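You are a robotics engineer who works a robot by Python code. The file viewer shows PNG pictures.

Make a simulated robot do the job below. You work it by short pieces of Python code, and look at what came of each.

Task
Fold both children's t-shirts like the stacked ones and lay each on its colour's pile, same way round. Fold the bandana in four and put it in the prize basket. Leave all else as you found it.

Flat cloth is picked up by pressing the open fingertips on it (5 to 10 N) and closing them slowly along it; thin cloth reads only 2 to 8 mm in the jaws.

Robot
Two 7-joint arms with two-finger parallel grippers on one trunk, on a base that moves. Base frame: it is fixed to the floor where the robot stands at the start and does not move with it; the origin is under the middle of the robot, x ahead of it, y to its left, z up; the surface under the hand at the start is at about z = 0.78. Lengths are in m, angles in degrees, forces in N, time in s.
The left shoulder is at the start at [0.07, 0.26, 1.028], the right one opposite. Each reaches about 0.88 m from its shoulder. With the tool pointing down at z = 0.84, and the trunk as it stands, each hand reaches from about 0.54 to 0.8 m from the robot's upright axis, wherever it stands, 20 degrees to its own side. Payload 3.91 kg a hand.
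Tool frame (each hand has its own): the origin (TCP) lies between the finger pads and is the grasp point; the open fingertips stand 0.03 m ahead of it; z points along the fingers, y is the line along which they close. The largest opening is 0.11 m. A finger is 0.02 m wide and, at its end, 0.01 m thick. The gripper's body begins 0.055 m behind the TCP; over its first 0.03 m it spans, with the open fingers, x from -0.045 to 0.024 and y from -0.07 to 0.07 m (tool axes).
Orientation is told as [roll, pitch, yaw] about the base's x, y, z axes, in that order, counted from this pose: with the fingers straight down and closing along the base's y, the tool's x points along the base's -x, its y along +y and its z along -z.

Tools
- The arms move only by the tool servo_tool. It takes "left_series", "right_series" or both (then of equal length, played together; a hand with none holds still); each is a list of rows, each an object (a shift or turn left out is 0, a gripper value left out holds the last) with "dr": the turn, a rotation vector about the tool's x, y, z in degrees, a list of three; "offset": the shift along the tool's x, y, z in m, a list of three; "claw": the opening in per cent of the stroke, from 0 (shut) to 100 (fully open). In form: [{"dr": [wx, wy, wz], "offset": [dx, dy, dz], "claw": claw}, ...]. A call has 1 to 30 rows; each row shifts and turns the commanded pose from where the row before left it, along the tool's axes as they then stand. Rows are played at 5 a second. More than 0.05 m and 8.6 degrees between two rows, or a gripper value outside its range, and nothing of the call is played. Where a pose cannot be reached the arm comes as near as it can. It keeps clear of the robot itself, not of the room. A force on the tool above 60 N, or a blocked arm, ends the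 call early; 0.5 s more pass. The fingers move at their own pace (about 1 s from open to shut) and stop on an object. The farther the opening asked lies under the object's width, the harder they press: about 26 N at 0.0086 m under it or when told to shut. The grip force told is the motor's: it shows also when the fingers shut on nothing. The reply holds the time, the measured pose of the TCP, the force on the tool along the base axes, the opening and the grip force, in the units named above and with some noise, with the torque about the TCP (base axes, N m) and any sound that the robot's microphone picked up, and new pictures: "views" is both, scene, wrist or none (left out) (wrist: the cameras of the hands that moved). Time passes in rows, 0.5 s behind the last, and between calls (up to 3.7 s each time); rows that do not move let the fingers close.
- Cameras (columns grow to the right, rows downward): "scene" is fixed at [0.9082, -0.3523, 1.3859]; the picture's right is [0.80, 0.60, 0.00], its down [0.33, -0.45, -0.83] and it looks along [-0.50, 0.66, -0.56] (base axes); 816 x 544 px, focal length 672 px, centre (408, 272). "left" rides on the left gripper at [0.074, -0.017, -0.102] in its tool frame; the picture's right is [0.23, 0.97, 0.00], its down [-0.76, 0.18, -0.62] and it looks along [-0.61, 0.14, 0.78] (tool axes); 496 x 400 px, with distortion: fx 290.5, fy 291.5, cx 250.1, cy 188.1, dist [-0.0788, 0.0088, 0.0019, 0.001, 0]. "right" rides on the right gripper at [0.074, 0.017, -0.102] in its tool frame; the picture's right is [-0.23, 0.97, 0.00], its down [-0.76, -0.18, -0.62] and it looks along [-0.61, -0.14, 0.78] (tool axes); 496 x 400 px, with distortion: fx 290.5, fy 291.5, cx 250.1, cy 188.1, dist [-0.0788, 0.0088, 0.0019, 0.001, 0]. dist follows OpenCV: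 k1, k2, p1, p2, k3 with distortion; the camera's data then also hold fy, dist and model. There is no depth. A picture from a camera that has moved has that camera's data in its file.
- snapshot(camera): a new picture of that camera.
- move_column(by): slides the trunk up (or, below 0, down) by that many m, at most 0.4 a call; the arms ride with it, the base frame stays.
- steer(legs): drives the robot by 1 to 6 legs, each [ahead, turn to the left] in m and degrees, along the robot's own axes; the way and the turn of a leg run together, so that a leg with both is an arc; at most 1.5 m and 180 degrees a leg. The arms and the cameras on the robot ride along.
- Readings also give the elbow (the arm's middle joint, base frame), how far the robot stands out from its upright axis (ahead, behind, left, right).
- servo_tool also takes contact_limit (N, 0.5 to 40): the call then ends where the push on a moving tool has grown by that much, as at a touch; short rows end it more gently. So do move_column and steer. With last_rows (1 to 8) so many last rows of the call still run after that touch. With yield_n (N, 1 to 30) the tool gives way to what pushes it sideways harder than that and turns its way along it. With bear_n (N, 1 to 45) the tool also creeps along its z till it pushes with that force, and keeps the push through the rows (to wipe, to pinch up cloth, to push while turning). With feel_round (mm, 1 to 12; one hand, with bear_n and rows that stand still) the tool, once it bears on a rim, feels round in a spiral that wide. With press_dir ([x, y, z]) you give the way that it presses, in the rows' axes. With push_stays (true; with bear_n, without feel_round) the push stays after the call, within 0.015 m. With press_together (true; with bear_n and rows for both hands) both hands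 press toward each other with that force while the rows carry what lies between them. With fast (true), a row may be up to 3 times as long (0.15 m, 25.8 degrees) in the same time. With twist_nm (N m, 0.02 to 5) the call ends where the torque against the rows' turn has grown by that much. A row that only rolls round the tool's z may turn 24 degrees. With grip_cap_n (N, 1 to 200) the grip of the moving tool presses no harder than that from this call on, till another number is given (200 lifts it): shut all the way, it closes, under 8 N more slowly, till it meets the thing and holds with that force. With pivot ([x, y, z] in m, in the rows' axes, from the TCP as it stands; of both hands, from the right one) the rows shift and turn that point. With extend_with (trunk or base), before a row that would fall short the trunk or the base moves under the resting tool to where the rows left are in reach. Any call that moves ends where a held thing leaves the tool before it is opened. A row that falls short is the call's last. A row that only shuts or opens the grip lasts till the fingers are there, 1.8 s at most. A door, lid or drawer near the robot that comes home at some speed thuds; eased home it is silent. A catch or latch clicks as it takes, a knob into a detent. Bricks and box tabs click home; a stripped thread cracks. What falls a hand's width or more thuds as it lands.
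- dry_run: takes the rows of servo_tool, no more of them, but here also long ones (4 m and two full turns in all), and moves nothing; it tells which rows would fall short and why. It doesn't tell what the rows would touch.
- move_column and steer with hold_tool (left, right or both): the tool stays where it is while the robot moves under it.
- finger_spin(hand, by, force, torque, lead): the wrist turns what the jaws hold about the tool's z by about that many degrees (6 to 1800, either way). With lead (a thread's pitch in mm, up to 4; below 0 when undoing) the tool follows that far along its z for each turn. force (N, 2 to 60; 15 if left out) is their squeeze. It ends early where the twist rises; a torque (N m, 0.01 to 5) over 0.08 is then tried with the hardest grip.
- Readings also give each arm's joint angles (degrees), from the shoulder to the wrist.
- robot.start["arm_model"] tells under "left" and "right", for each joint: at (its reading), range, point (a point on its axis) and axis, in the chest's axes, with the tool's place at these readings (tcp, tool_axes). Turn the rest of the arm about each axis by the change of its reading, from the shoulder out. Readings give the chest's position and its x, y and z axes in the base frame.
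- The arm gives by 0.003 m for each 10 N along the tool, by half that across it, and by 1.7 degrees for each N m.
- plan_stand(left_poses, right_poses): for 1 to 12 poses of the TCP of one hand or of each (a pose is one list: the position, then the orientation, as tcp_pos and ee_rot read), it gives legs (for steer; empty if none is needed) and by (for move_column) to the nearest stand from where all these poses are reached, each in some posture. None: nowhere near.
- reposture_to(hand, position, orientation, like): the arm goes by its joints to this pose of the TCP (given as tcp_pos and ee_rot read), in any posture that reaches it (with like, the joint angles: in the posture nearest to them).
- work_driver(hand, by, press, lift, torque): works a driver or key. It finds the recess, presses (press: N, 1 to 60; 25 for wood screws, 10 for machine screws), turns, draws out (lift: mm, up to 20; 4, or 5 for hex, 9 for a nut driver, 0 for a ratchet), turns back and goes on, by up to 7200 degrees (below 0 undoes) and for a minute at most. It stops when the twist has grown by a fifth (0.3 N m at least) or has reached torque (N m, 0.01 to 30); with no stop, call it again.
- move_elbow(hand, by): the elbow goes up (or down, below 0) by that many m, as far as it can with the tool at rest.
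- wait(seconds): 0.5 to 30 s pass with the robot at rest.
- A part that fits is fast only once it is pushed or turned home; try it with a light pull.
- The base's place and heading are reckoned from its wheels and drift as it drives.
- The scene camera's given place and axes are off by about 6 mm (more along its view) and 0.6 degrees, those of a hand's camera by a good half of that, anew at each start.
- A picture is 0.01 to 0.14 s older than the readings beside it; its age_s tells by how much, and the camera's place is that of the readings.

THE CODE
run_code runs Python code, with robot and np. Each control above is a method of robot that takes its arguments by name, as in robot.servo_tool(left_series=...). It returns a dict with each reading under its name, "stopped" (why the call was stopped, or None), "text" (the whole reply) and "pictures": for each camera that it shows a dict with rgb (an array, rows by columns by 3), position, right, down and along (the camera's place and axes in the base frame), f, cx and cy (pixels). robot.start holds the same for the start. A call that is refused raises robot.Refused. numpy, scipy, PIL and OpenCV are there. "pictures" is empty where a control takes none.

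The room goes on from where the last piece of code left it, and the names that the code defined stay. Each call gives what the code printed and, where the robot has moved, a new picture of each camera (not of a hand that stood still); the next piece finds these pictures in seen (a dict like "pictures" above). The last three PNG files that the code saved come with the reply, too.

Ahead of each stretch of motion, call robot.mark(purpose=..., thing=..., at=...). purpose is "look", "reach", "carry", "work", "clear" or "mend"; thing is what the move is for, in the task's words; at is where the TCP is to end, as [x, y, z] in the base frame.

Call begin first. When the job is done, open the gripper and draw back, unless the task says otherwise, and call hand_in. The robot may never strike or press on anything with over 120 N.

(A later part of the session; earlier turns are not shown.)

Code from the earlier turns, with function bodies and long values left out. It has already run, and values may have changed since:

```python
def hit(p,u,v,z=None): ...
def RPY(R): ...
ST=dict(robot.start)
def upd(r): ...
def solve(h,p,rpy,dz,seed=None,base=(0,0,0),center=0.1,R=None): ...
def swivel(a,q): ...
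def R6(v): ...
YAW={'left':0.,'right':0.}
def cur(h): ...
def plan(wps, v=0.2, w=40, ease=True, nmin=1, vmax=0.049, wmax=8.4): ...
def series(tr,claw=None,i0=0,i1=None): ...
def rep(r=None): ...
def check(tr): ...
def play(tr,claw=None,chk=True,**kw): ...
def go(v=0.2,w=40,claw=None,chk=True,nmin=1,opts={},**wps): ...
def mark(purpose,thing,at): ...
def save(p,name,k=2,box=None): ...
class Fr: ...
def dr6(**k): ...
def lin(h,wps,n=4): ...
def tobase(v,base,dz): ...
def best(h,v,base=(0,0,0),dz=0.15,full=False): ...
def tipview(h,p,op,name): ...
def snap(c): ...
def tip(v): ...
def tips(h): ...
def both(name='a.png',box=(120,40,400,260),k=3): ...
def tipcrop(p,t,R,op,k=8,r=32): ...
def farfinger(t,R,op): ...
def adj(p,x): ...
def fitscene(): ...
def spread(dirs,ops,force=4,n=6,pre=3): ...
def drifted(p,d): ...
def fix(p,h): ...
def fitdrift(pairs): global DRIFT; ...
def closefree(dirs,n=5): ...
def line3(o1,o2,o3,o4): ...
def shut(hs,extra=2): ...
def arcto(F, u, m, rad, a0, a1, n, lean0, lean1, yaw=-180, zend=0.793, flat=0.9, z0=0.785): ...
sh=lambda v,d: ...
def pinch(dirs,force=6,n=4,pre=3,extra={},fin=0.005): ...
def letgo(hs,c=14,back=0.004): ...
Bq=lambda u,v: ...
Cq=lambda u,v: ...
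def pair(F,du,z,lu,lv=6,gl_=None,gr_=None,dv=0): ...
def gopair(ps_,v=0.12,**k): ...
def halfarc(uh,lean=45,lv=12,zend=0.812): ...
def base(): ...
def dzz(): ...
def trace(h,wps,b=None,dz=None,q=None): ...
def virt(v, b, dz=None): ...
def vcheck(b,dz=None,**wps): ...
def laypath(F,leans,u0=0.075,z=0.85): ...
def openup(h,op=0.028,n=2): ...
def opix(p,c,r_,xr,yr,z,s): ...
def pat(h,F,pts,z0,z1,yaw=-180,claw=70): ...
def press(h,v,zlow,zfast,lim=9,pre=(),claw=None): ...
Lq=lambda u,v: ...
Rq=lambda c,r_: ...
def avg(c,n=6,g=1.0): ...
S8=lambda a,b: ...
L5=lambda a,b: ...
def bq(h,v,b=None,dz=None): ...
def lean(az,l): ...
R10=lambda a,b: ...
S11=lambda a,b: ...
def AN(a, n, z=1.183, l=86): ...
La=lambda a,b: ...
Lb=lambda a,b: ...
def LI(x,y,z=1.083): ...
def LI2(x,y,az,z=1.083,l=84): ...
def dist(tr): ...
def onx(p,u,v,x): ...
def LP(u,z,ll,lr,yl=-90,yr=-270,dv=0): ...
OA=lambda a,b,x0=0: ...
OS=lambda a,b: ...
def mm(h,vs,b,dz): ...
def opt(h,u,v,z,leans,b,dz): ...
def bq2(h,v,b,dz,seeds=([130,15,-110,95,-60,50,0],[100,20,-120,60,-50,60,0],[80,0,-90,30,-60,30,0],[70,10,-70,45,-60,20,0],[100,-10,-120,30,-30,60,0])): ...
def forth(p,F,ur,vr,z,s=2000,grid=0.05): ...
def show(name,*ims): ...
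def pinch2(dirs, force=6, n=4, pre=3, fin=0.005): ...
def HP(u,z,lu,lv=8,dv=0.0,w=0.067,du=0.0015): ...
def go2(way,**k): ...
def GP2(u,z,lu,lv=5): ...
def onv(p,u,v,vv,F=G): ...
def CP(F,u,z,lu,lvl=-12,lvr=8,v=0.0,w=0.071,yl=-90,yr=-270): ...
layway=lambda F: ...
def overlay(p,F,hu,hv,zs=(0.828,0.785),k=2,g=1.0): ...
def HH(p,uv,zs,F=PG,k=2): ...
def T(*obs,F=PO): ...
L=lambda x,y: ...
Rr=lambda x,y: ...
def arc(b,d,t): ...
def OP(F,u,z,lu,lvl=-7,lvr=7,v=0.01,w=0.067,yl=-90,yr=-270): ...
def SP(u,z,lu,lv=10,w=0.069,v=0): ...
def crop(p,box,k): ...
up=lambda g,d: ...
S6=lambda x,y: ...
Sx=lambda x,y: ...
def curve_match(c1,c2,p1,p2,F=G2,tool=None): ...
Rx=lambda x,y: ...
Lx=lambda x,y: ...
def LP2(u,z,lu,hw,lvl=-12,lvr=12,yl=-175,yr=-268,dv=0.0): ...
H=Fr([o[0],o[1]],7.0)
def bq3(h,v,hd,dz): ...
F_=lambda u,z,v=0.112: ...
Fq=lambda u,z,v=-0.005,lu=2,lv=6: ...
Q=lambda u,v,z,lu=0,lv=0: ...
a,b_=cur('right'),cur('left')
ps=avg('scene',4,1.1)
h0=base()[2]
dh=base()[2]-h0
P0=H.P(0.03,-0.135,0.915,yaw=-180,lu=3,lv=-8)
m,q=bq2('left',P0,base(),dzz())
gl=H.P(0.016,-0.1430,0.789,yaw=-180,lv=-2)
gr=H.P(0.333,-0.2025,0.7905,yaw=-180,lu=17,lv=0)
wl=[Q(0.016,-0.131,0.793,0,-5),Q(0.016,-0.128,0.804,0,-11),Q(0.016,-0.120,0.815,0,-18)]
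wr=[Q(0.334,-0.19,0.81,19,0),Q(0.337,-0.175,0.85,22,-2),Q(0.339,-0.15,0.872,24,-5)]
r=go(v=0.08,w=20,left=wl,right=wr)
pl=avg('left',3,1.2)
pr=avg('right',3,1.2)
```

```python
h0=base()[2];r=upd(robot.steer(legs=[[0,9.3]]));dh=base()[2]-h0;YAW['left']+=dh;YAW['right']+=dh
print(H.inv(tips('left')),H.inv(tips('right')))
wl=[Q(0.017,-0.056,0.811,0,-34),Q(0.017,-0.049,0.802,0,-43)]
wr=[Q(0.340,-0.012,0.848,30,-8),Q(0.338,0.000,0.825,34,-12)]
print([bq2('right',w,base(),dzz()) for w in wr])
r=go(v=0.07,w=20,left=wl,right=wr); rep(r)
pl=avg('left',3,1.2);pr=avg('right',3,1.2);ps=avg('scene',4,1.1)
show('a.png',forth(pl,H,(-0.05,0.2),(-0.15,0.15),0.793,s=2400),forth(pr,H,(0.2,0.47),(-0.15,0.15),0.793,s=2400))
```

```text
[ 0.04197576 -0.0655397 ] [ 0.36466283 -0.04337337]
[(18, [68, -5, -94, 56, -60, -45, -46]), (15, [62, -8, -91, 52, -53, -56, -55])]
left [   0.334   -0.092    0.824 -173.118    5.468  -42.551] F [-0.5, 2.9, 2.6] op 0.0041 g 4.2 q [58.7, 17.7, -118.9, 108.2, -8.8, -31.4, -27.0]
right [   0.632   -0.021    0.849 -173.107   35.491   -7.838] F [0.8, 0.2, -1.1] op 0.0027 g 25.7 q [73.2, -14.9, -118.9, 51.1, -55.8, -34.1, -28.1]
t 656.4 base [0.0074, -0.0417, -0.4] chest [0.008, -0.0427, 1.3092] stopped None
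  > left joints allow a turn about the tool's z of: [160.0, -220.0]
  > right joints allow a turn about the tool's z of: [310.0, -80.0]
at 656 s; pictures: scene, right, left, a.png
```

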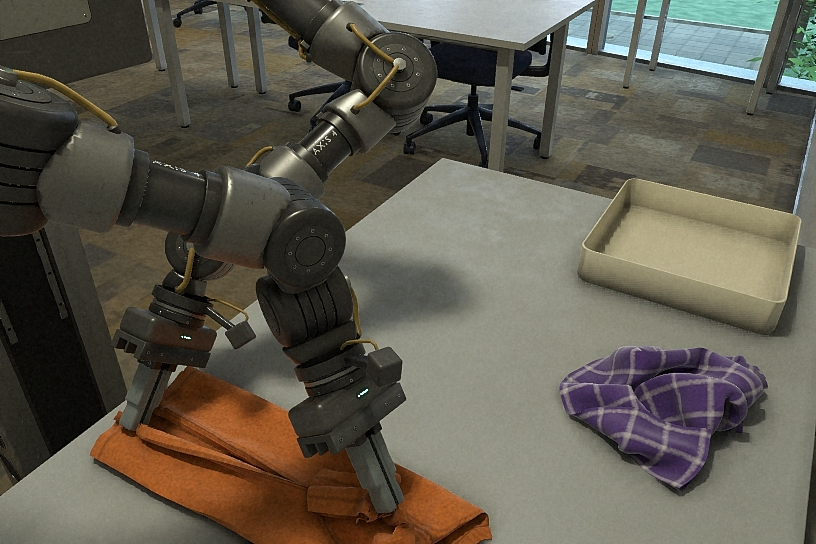

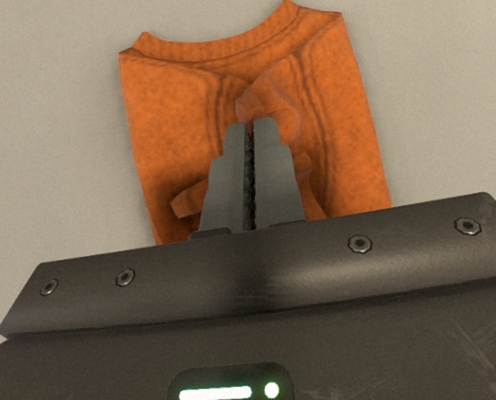

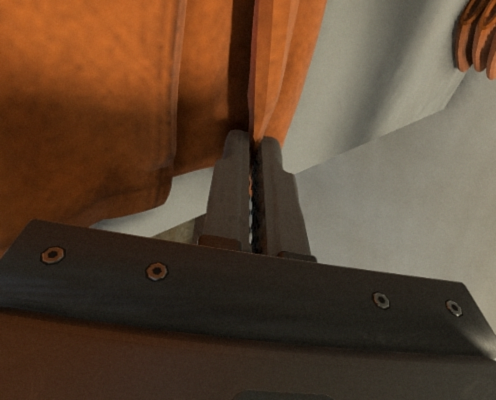

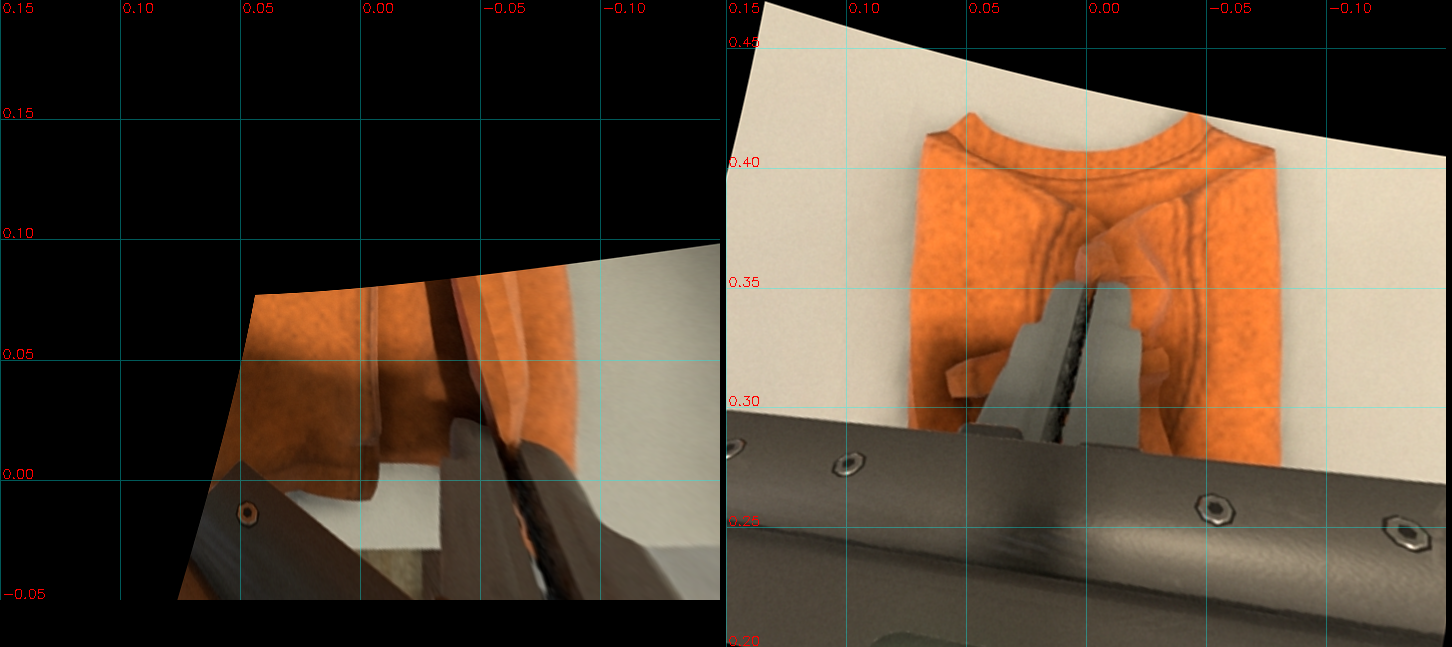

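```python
r=go(v=0.04,w=20,left=[Q(0.017,-0.048,0.798,0,-44)],right=[Q(0.338,-0.025,0.809,34,-16)],nmin=3)
mark('clear','orange t-shirt',H.P(0.3,-0.03,0.9))
r=letgo(['left','right'],c=15)
a,b_=cur('left'),cur('right')
r=go(v=0.1,left=[sh(a,-0.025*R6(a)[:,2]),sh(a,-0.06*R6(a)[:,2]+[0.01,0.01,0.04])],right=[sh(b_,-0.022*R6(b_)[:,2]+[0,0,0.003]),H.P(0.29,-0.05,0.94,yaw=-180,lu=28,lv=0)]); rep(r)
pl=avg('left',3,1.2);pr=avg('right',3,1.2);ps=avg('scene',4,1.1)
show('a.png',forth(ps,H,(-0.05,0.47),(-0.2,0.2),0.793,s=1600),forth(pr,H,(-0.05,0.47),(-0.2,0.2),0.793,s=1600))
```

```text
left [   0.338   -0.037    0.905 -172.878    5.163  -43.999] F [-0.4, 3.0, 2.8] op 0.0162 g 0.0 q [68.4, 27.8, -118.2, 124.1, -13.1, -32.3, -21.3]
right [   0.607   -0.08     0.941 -173.1     27.996    3.388] F [1.3, 0.5, -1.2] op 0.0167 g 0.0 q [81.3, 6.9, -102.5, 84.2, -64.5, -33.6, -24.0]
t 660.9 base [0.0074, -0.0417, -0.4] chest [0.0079, -0.0425, 1.309] stopped None
  > left joints allow a turn about the tool's z of: [150.0, -190.0]
  > right joints allow a turn about the tool's z of: [210.0, -170.0]
at 661 s; pictures: scene, right, left, a.png
```

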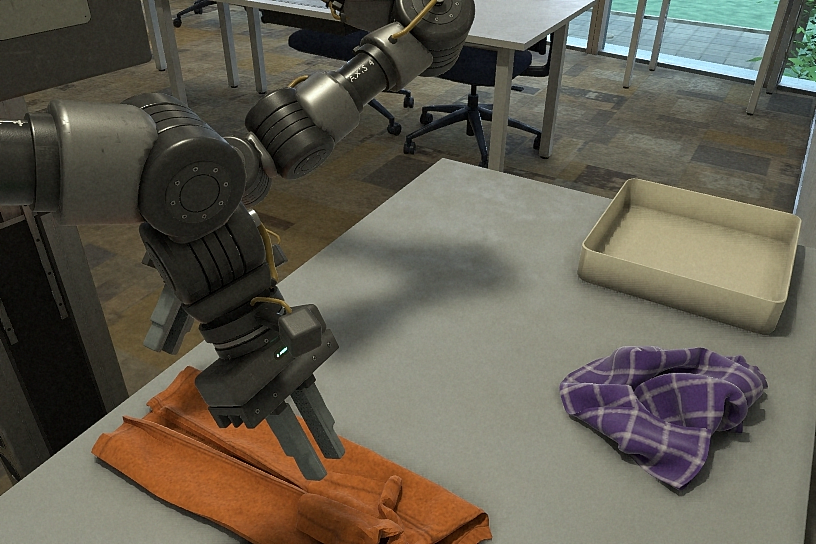

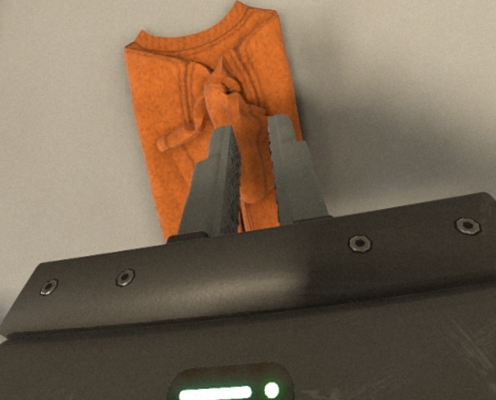

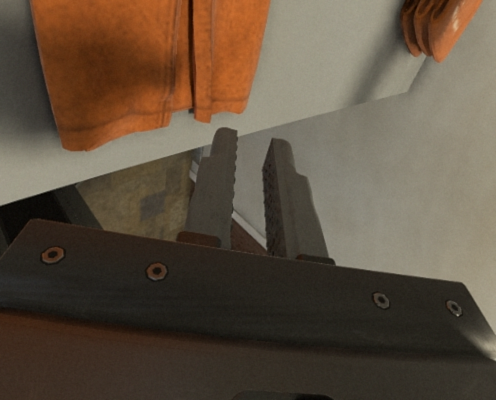

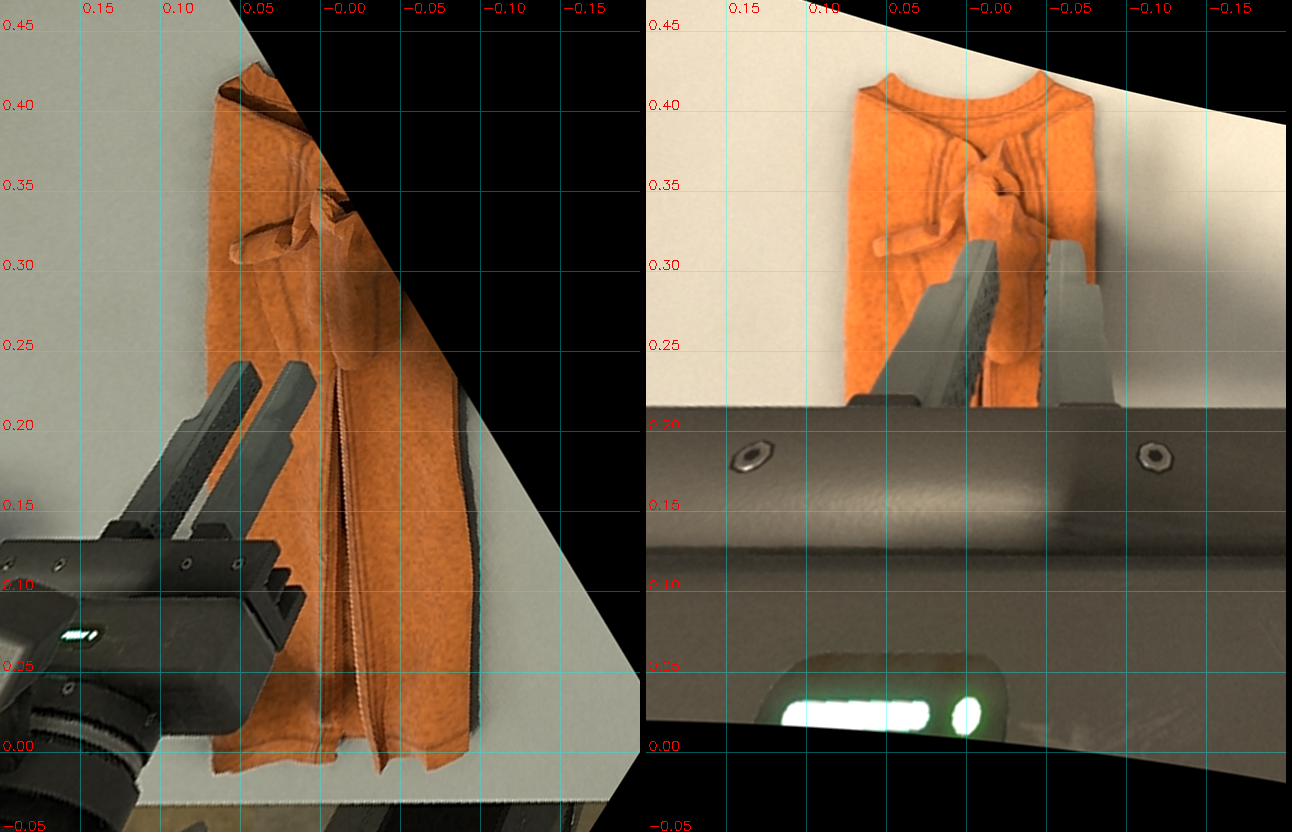

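```python
pr=avg('right',8,1.1);ps=avg('scene',8,1.2)
show('a.png',crop(ps,(280,440,500,544),5),crop(pr,(120,0,320,220),4))
```

```text
at 661 s; pictures: a.png
```

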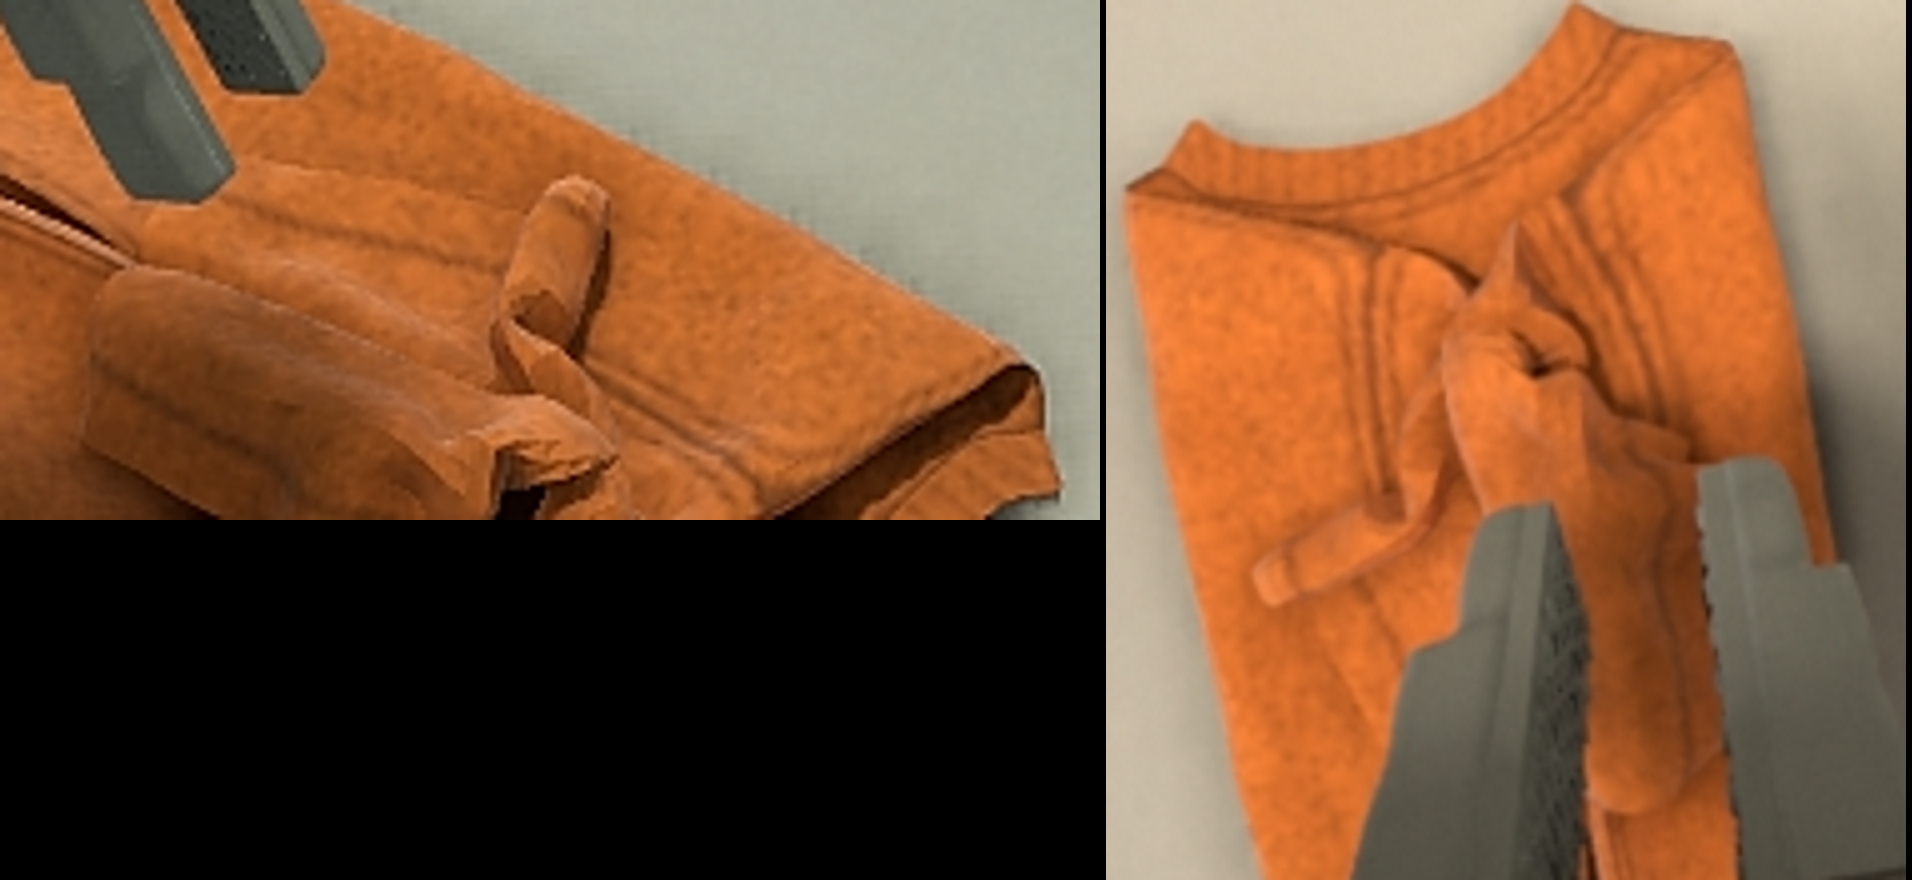

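```python
Sx=lambda x,y:(ps,280+x/5-.5,440+y/5-.5);Rx=lambda x,y:(pr,120+(x-1106)/4-.5,y/4-.5)
print('collar tip');T(Sx(1060,495),Rx(1197,122),F=H)
print('shoulder fold');T(Sx(1030,368),Rx(1128,192),F=H)
print('cuff tip');T(Sx(578,178),Rx(1260,580),F=H)
print('crumple');T(Sx(495,445),Rx(1535,372),F=H)
print('crumple2');T(Sx(615,458),Rx(1500,330),F=H)
print('right sleeve near end');T(Sx(125,268),Rx(1600,800),F=H)
b=base()
for dz in (0.28,0.15):
  for lu in (-3,0,-20,-35):
    for u in (0.01,0.2,0.41):
        w=CP(H,u,0.79,lu,-7,7,v=-0.007,w=0.066)
        print(dz,lu,u,bq2('left',w[0],(b[0],b[1],-2),dz)[0],bq2('right',w[1],(b[0],b[1],-2),dz)[0])
```

```text
collar tip
[0.429 0.049] z 0.781 [0.0013 0.0013]
shoulder fold
[0.413 0.066] z 0.791 [0.0014 0.0014]
cuff tip
[0.315 0.049] z 0.806 [0.0018 0.0018]
crumple
[ 0.343 -0.027] z 0.826 [0.0009 0.0009]
crumple2
[ 0.358 -0.016] z 0.816 [0.0039 0.0039]
right sleeve near end
[ 0.248 -0.019] z 0.805 [0.0023 0.0023]
0.28 -3 0.01 23 25
0.28 -3 0.2 26 25
0.28 -3 0.41 -46 -97
0.28 0 0.01 22 24
0.28 0 0.2 26 26
0.28 0 0.41 -35 -84
0.28 -20 0.01 27 25
0.28 -20 0.2 25 10
0.28 -20 0.41 -88 -142
0.28 -35 0.01 28 24
0.28 -35 0.2 1 -55
0.28 -35 0.41 -182 -250
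0.15 -3 0.01 14 15
0.15 -3 0.2 25 24
0.15 -3 0.41 -11 -64
0.15 0 0.01 12 13
0.15 0 0.2 24 25
0.15 0 0.41 1 -45
0.15 -20 0.01 25 25
0.15 -20 0.2 25 21
0.15 -20 0.41 -76 -134
0.15 -35 0.01 29 25
0.15 -35 0.2 17 -21
0.15 -35 0.41 -112 -166
at 661 s; pictures: none, as the robot has not moved
```

```python
mark('work','orange t-shirt sleeve',H.P(0.345,-0.008,0.80))
r=go(v=0.08,w=25,right=[Q(0.338,-0.043,0.85,26,0),Q(0.345,-0.036,0.82,25,0),Q(0.347,-0.02,0.804,25,0),Q(0.347,-0.006,0.799,25,0),Q(0.347,-0.006,0.7985,25,0),Q(0.343,-0.006,0.83,25,0),Q(0.33,-0.03,0.89,22,2)])
pr=avg('right',4,1.1);ps=avg('scene',4,1.2)
show('a.png',crop(ps,(280,440,500,544),4),crop(pr,(100,0,340,220),4))
def HO(u,z,lu,lv=8,w=0.0625,v=-0.0055): return CP(H,u,z,lu,-lv,lv,v=v,w=w)
for bx,hd in [(0.10,1),(0.12,1),(0.12,3)]:
    w=HO(0.402,0.785,3);print(bx,hd,bq2('left',w[0],(bx,-0.041,hd),0.28),bq2('right',w[1],(bx,-0.041,hd),0.28))
for bx in (-0.02,-0.05):
    w=HO(0.10,0.811,46,16);print(bx,bq2('left',w[0],(bx,-0.044,2),0.28),bq2('right',w[1],(bx,-0.044,2),0.28))
```

```text
0.1 1 (26, [70, 3, -103, 47, -58, -3, 51]) (19, [72, -4, -112, 36, -56, 10, 40])
0.12 1 (27, [71, 6, -106, 57, -57, -4, 58]) (24, [71, 1, -105, 45, -59, 0, 40])
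0.12 3 (25, [71, 2, -106, 53, -57, -3, 56]) (27, [72, 4, -108, 51, -56, 1, 45])
-0.02 (20, [64, 6, -127, 110, -39, -86, 87]) (30, [25, 34, -90, 114, 37, -56, -36])
-0.05 (20, [32, 17, -103, 104, 64, -67, -44]) (33, [34, 34, -95, 111, 28, -56, -22])
at 665 s; pictures: scene, right, a.png
```

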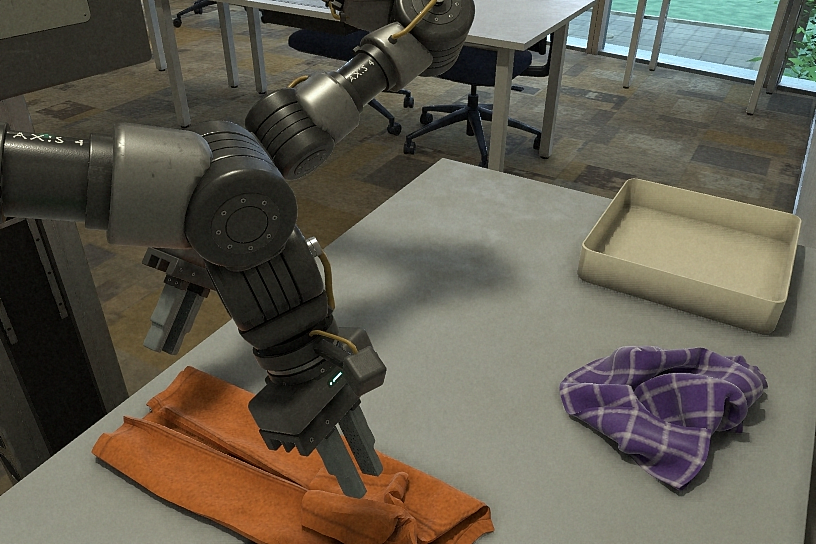

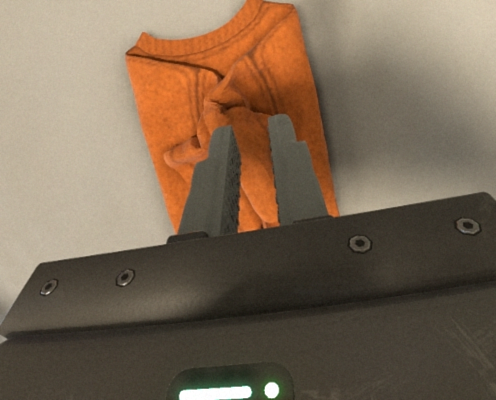

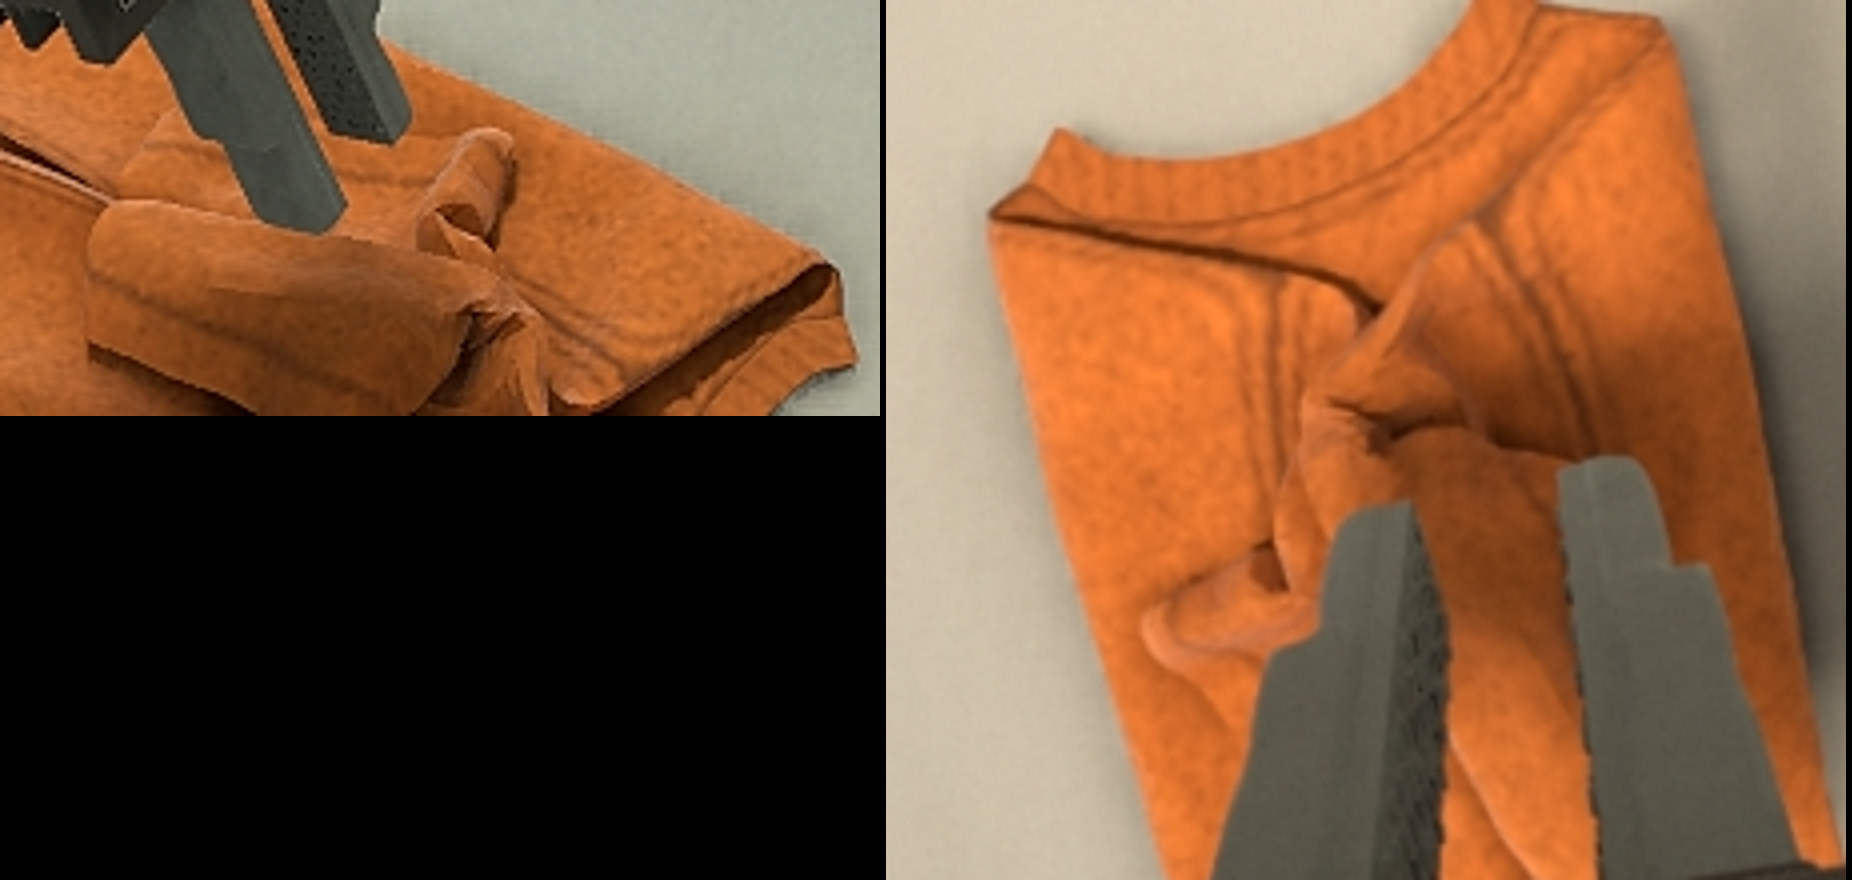

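```python
print('collar/shoulder',[H.inv(hit(pr,100+(x-886)/4,y/4,0.788)).round(3).tolist() for x,y in [(990,212),(1060,130),(1660,18),(1110,240),(1590,115)]])
w=HO(0.402,0.845,6)
mark('reach','orange t-shirt shoulders',w[1])
h0=base()[2];r=upd(robot.steer(legs=[[0.11,2.5]]));dh=base()[2]-h0;YAW['left']+=dh;YAW['right']+=dh
r=go(v=0.17,w=50,claw={'left':27,'right':27},left=[H.P(0.27,0.09,0.93,yaw=-135,lu=8,lv=-24),w[0]],right=[H.P(0.41,-0.055,0.92,yaw=-230,lu=13,lv=6),w[1]]);rep(r)
pl=avg('left',4,1.2);pr=avg('right',4,1.2)
show('a.png',forth(pl,H,(0.30,0.47),(-0.1,0.1),0.788,s=3500,grid=0.02),forth(pr,H,(0.30,0.47),(-0.1,0.1),0.788,s=3500,grid=0.02))
```

```text
collar/shoulder [[0.413, 0.077], [0.425, 0.057], [0.415, -0.069], [0.401, 0.052], [0.4, -0.052]]
left [  0.703   0.042   0.874 -82.999   6.685  -7.152] F [0.1, 0.4, 0.6] op 0.0301 g 0.0 q [80.8, 5.9, -113.2, 68.1, -54.8, -2.3, 68.7]
right [   0.72    -0.09     0.873 -263.009    4.619    8.841] F [0.3, 0.0, -0.8] op 0.0298 g 0.0 q [66.5, 8.0, -77.8, 56.9, -73.5, -21.1, 36.3]
t 670.0 base [0.1196, -0.0401, 2.3] chest [0.1175, -0.0414, 1.3111] stopped None
  > left joints allow a turn about the tool's z of: [260.0, -130.0]
  > right joints allow a turn about the tool's z of: [150.0, -250.0]
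at 670 s; pictures: scene, right, left, a.png
```

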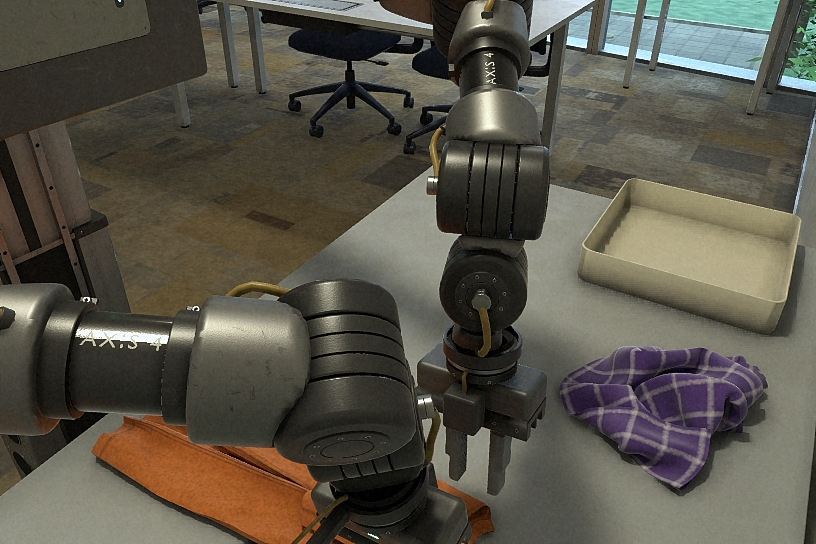

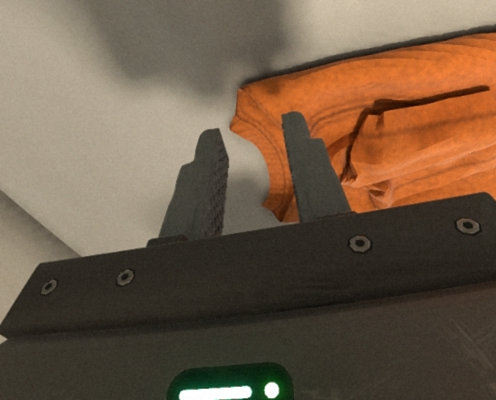

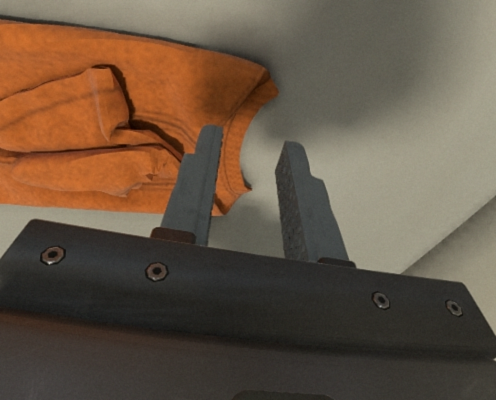

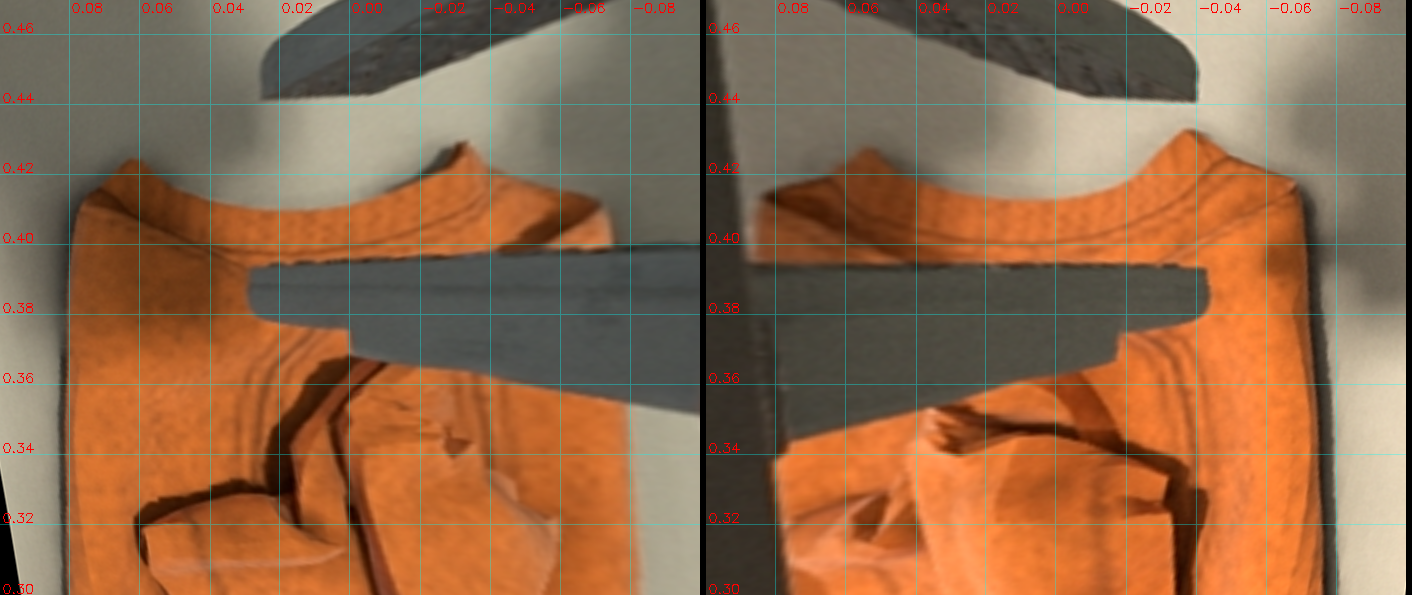

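```python
gl=H.P(0.4035,0.066,0.792,yaw=-90,lu=3,lv=-7);gr=H.P(0.405,-0.058,0.792,yaw=-270,lu=3,lv=7)
r=go(v=0.08,w=20,left=[tip(sh(gl,[0,0,0.02])),tip(gl)],right=[tip(sh(gr,[0,0,0.02])),tip(gr)])
r=pinch2({'left':-H.u,'right':-H.u},pre=5); print(H.inv(tips('left')),H.inv(tips('right')),ST['left_opening'],ST['right_opening'])
def HO(u,z,lu,lv=8,w=0.0625,v=0.004): return CP(H,u,z,lu,-lv,lv,v=v,w=w)
mark('work','orange t-shirt half fold',H.P(0.1,-0.065,0.82))
r=go2([HO(0.392,0.825,7),HO(0.402,0.90,15),HO(0.415,0.968,24,v=0.0)],v=0.11,w=20); rep(r)
pl=avg('left',3,1.2);pr=avg('right',3,1.2);ps=avg('scene',3,1.1)
show('a.png',forth(pl,H,(0.0,0.47),(-0.15,0.15),0.79,s=1500),forth(pr,H,(0.0,0.47),(-0.15,0.15),0.79,s=1500),forth(ps,H,(0.0,0.47),(-0.15,0.15),0.79,s=1500))
```

```text
[0.3926198  0.06452791] [ 0.3942479  -0.05654837] 0.0048 0.0026
left [  0.705   0.049   0.992 -82.997  24.667  -5.269] F [0.3, 0.0, 1.3] op 0.0024 g 25.8 q [91.8, 12.6, -108.3, 94.4, -61.8, -22.8, 84.3]
right [   0.722   -0.084    0.991 -263.011   22.316   10.716] F [0.4, 0.3, -1.1] op 0.0024 g 26.0 q [79.1, 16.5, -86.6, 89.2, -71.9, -28.4, 61.5]
t 677.1 base [0.1196, -0.0401, 2.3] chest [0.1176, -0.0407, 1.3099] stopped None
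  > left joints allow a turn about the tool's z of: [270.0, -90.0]
  > right joints allow a turn about the tool's z of: [110.0, -260.0]
at 678 s; pictures: scene, right, left, a.png
```

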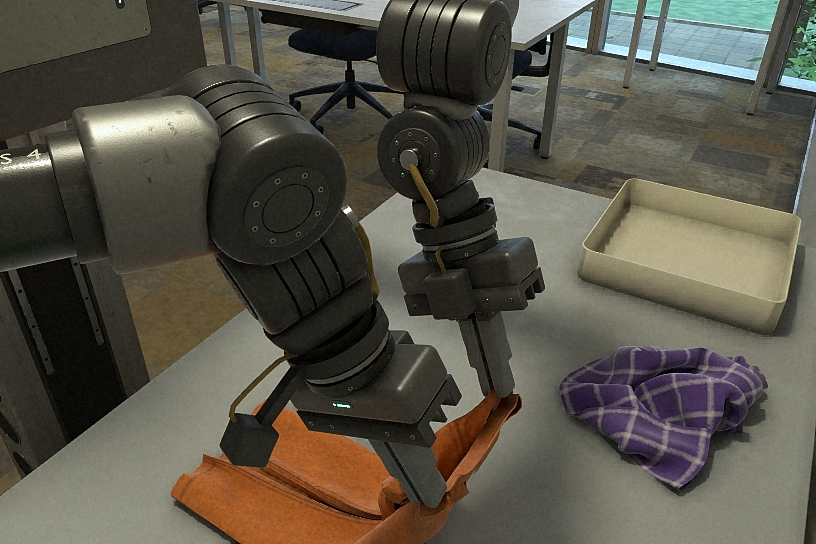

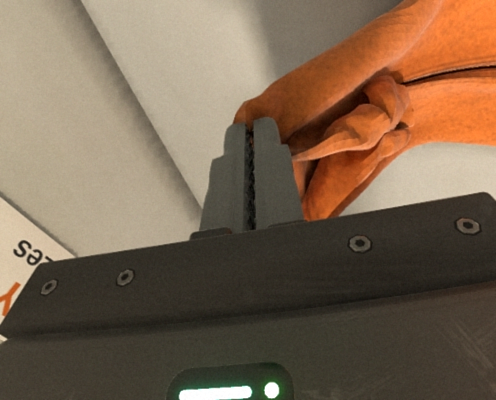

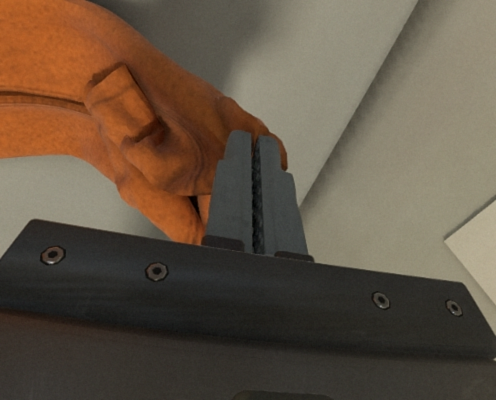

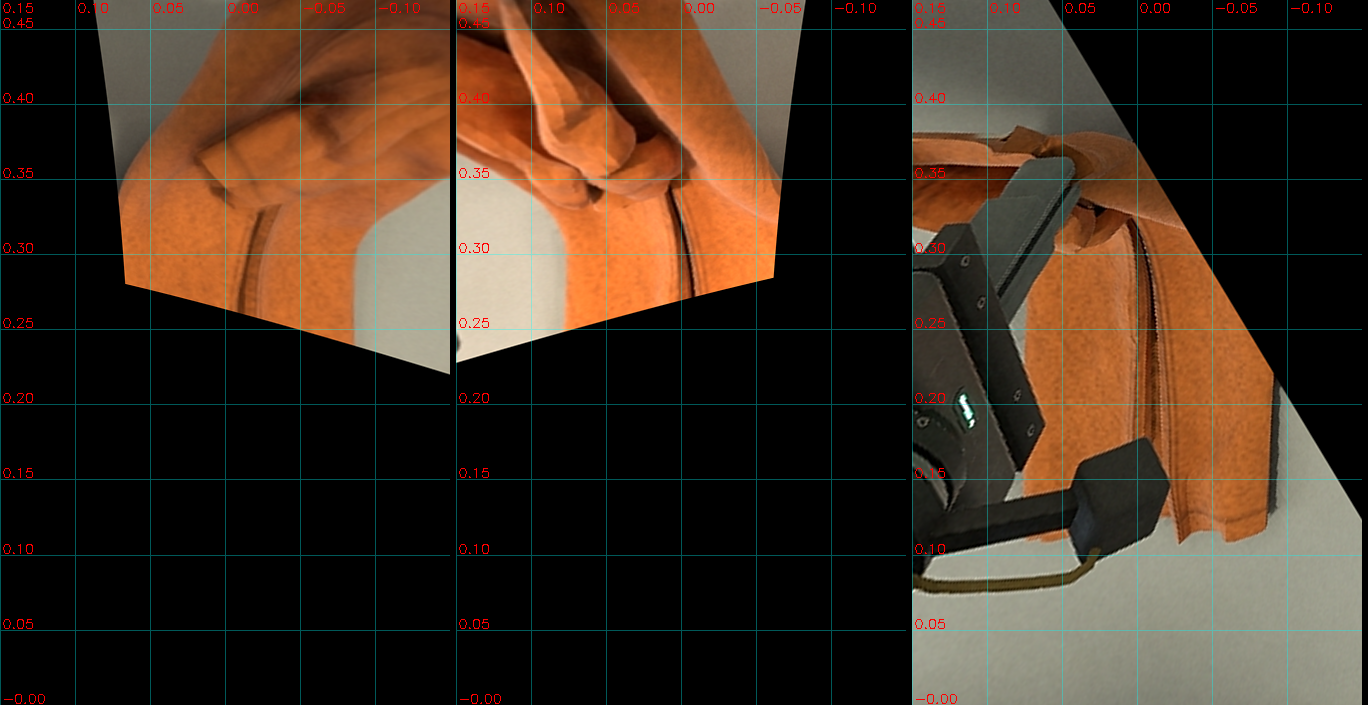

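```python
h0=base()[2];r=upd(robot.steer(legs=[[-0.145,0]]));dh=base()[2]-h0;YAW['left']+=dh;YAW['right']+=dh
print(base(),H.inv(tips('left')),H.inv(tips('right')))
way=[HO(0.205,0.915,37,13,v=-0.004),HO(0.160,0.858,44,16,v=-0.006),HO(0.145,0.835,46,16,0.064,v=-0.006)]
r=go2(way,v=0.11,w=20); rep(r)
pl=avg('left',3,1.2);pr=avg('right',3,1.2);ps=avg('scene',3,1.1)
show('a.png',forth(pl,H,(0.05,0.40),(-0.15,0.15),0.795,s=1800),forth(pr,H,(0.05,0.40),(-0.15,0.15),0.795,s=1800),forth(ps,H,(0.05,0.40),(-0.15,0.15),0.795,s=1800))
```

```text
[-0.0265, -0.0455, 2.0] [0.27435541 0.07457216] [ 0.27455575 -0.05160171]
left [  0.426   0.014   0.856 -83.152  47.894 -10.513] F [0.6, 0.6, 3.7] op 0.0024 g 25.9 q [73.4, 3.9, -130.7, 108.6, -43.9, -77.1, 97.2]
right [   0.442   -0.128    0.856 -262.685   43.762   21.546] F [1.1, 0.4, -0.9] op 0.0024 g 25.9 q [53.4, 32.3, -115.5, 112.9, 26.8, -60.8, -2.6]
t 682.9 base [-0.0267, -0.0455, 2.1] chest [-0.026, -0.0465, 1.3095] stopped None
  > left joints allow a turn about the tool's z of: [310.0, -260.0]
  > right joints allow a turn about the tool's z of: [250.0, -200.0]
at 683 s; pictures: scene, right, left, a.png
```

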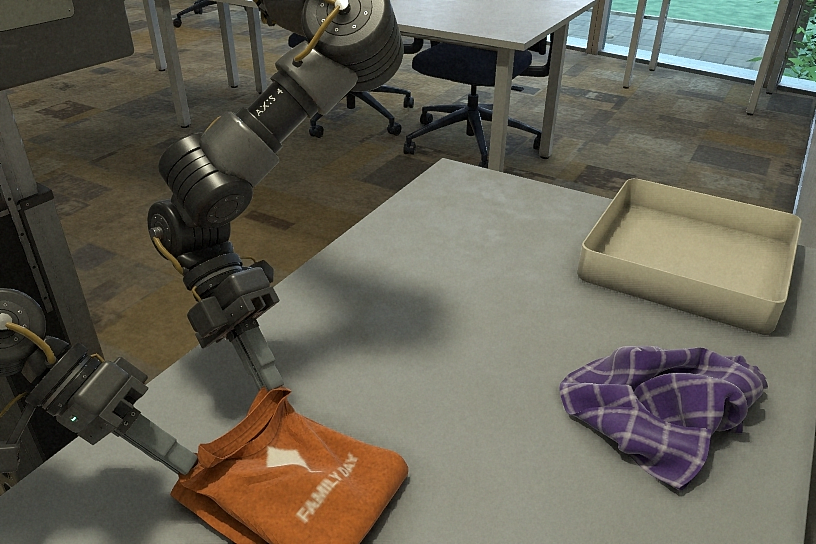

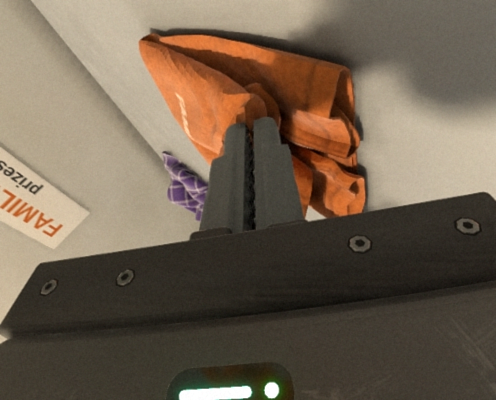

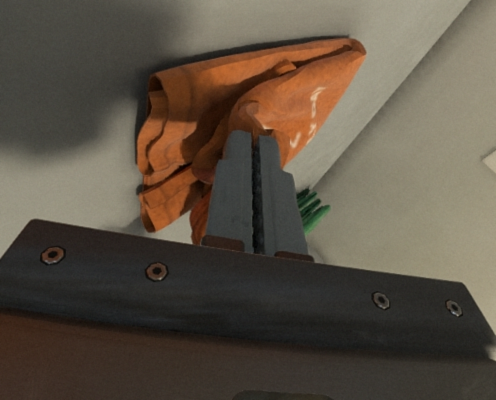

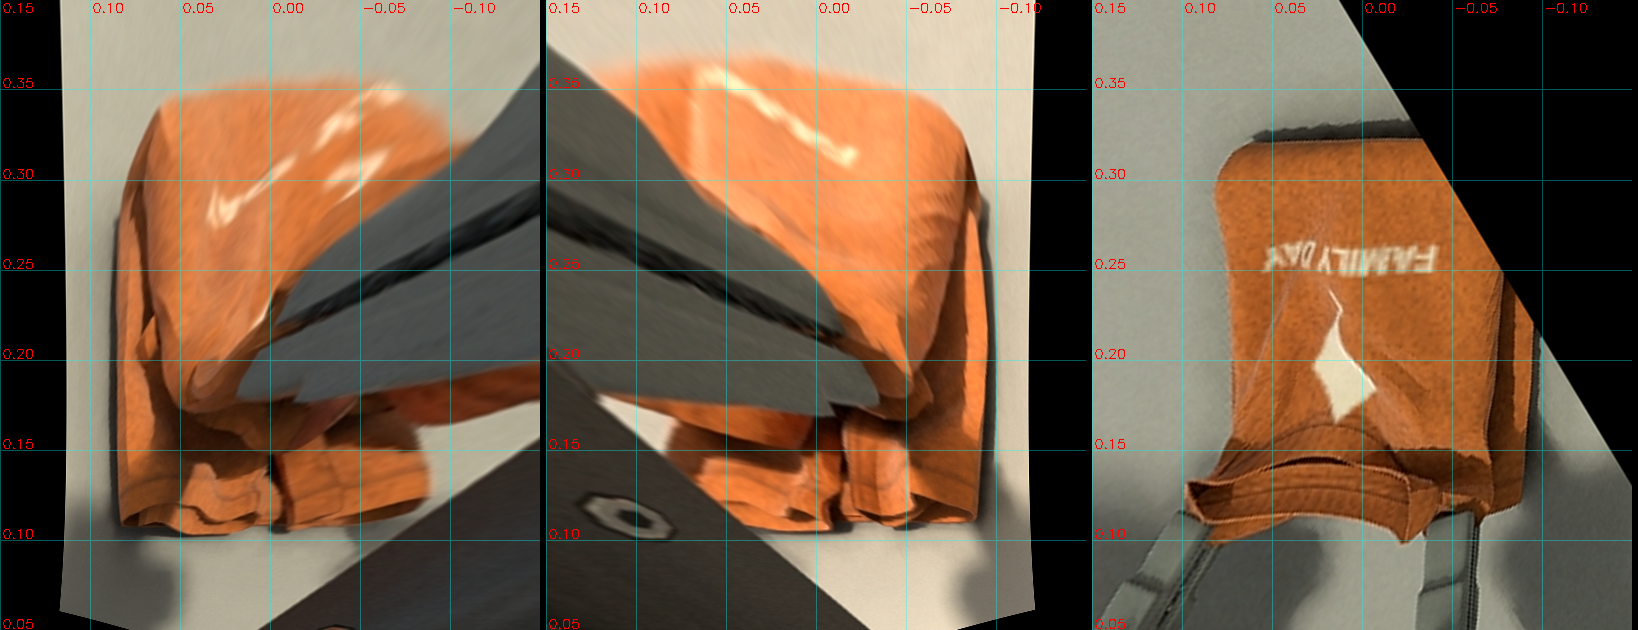

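```python
r=go2([HO(0.130,0.824,47,16,0.065,v=-0.005),HO(0.119,0.813,47,16,0.066,v=-0.005)],v=0.05,w=20)
mark('clear','orange t-shirt',H.P(0.1,0.0,0.88))
r=letgo(['left','right'],c=16)
a,b_=cur('left'),cur('right')
r=go(v=0.08,left=[sh(a,-0.018*R6(a)[:,2]),H.P(0.10,0.10,0.895,yaw=-90,lu=34,lv=-14)],right=[sh(b_,-0.018*R6(b_)[:,2]),H.P(0.10,-0.10,0.895,yaw=-270,lu=34,lv=14)]); rep(r)
pl=avg('left',3,1.2);pr=avg('right',3,1.2);ps=avg('scene',3,1.1)
show('a.png',forth(pl,H,(0.05,0.40),(-0.15,0.15),0.80,s=1800),forth(pr,H,(0.05,0.40),(-0.15,0.15),0.80,s=1800),forth(ps,H,(0.05,0.40),(-0.15,0.15),0.80,s=1800))
```

```text
left [  0.401   0.046   0.894 -83.029  35.207  -9.708] F [0.6, 0.3, 2.6] op 0.0173 g 0.0 q [10.1, 6.7, -26.4, 119.2, -77.4, -86.0, 22.1]
right [   0.426   -0.154    0.895 -263.325   32.273   18.447] F [0.6, 0.1, -1.1] op 0.0173 g 0.0 q [65.9, 34.9, -106.9, 122.2, -34.3, -59.7, 51.2]
t 688.4 base [-0.0267, -0.0455, 2.1] chest [-0.0256, -0.0465, 1.3101] stopped None
  > left joints allow a turn about the tool's z of: [200.0, -240.0]
  > right joints allow a turn about the tool's z of: [130.0, -240.0]
at 688 s; pictures: scene, right, left, a.png
```

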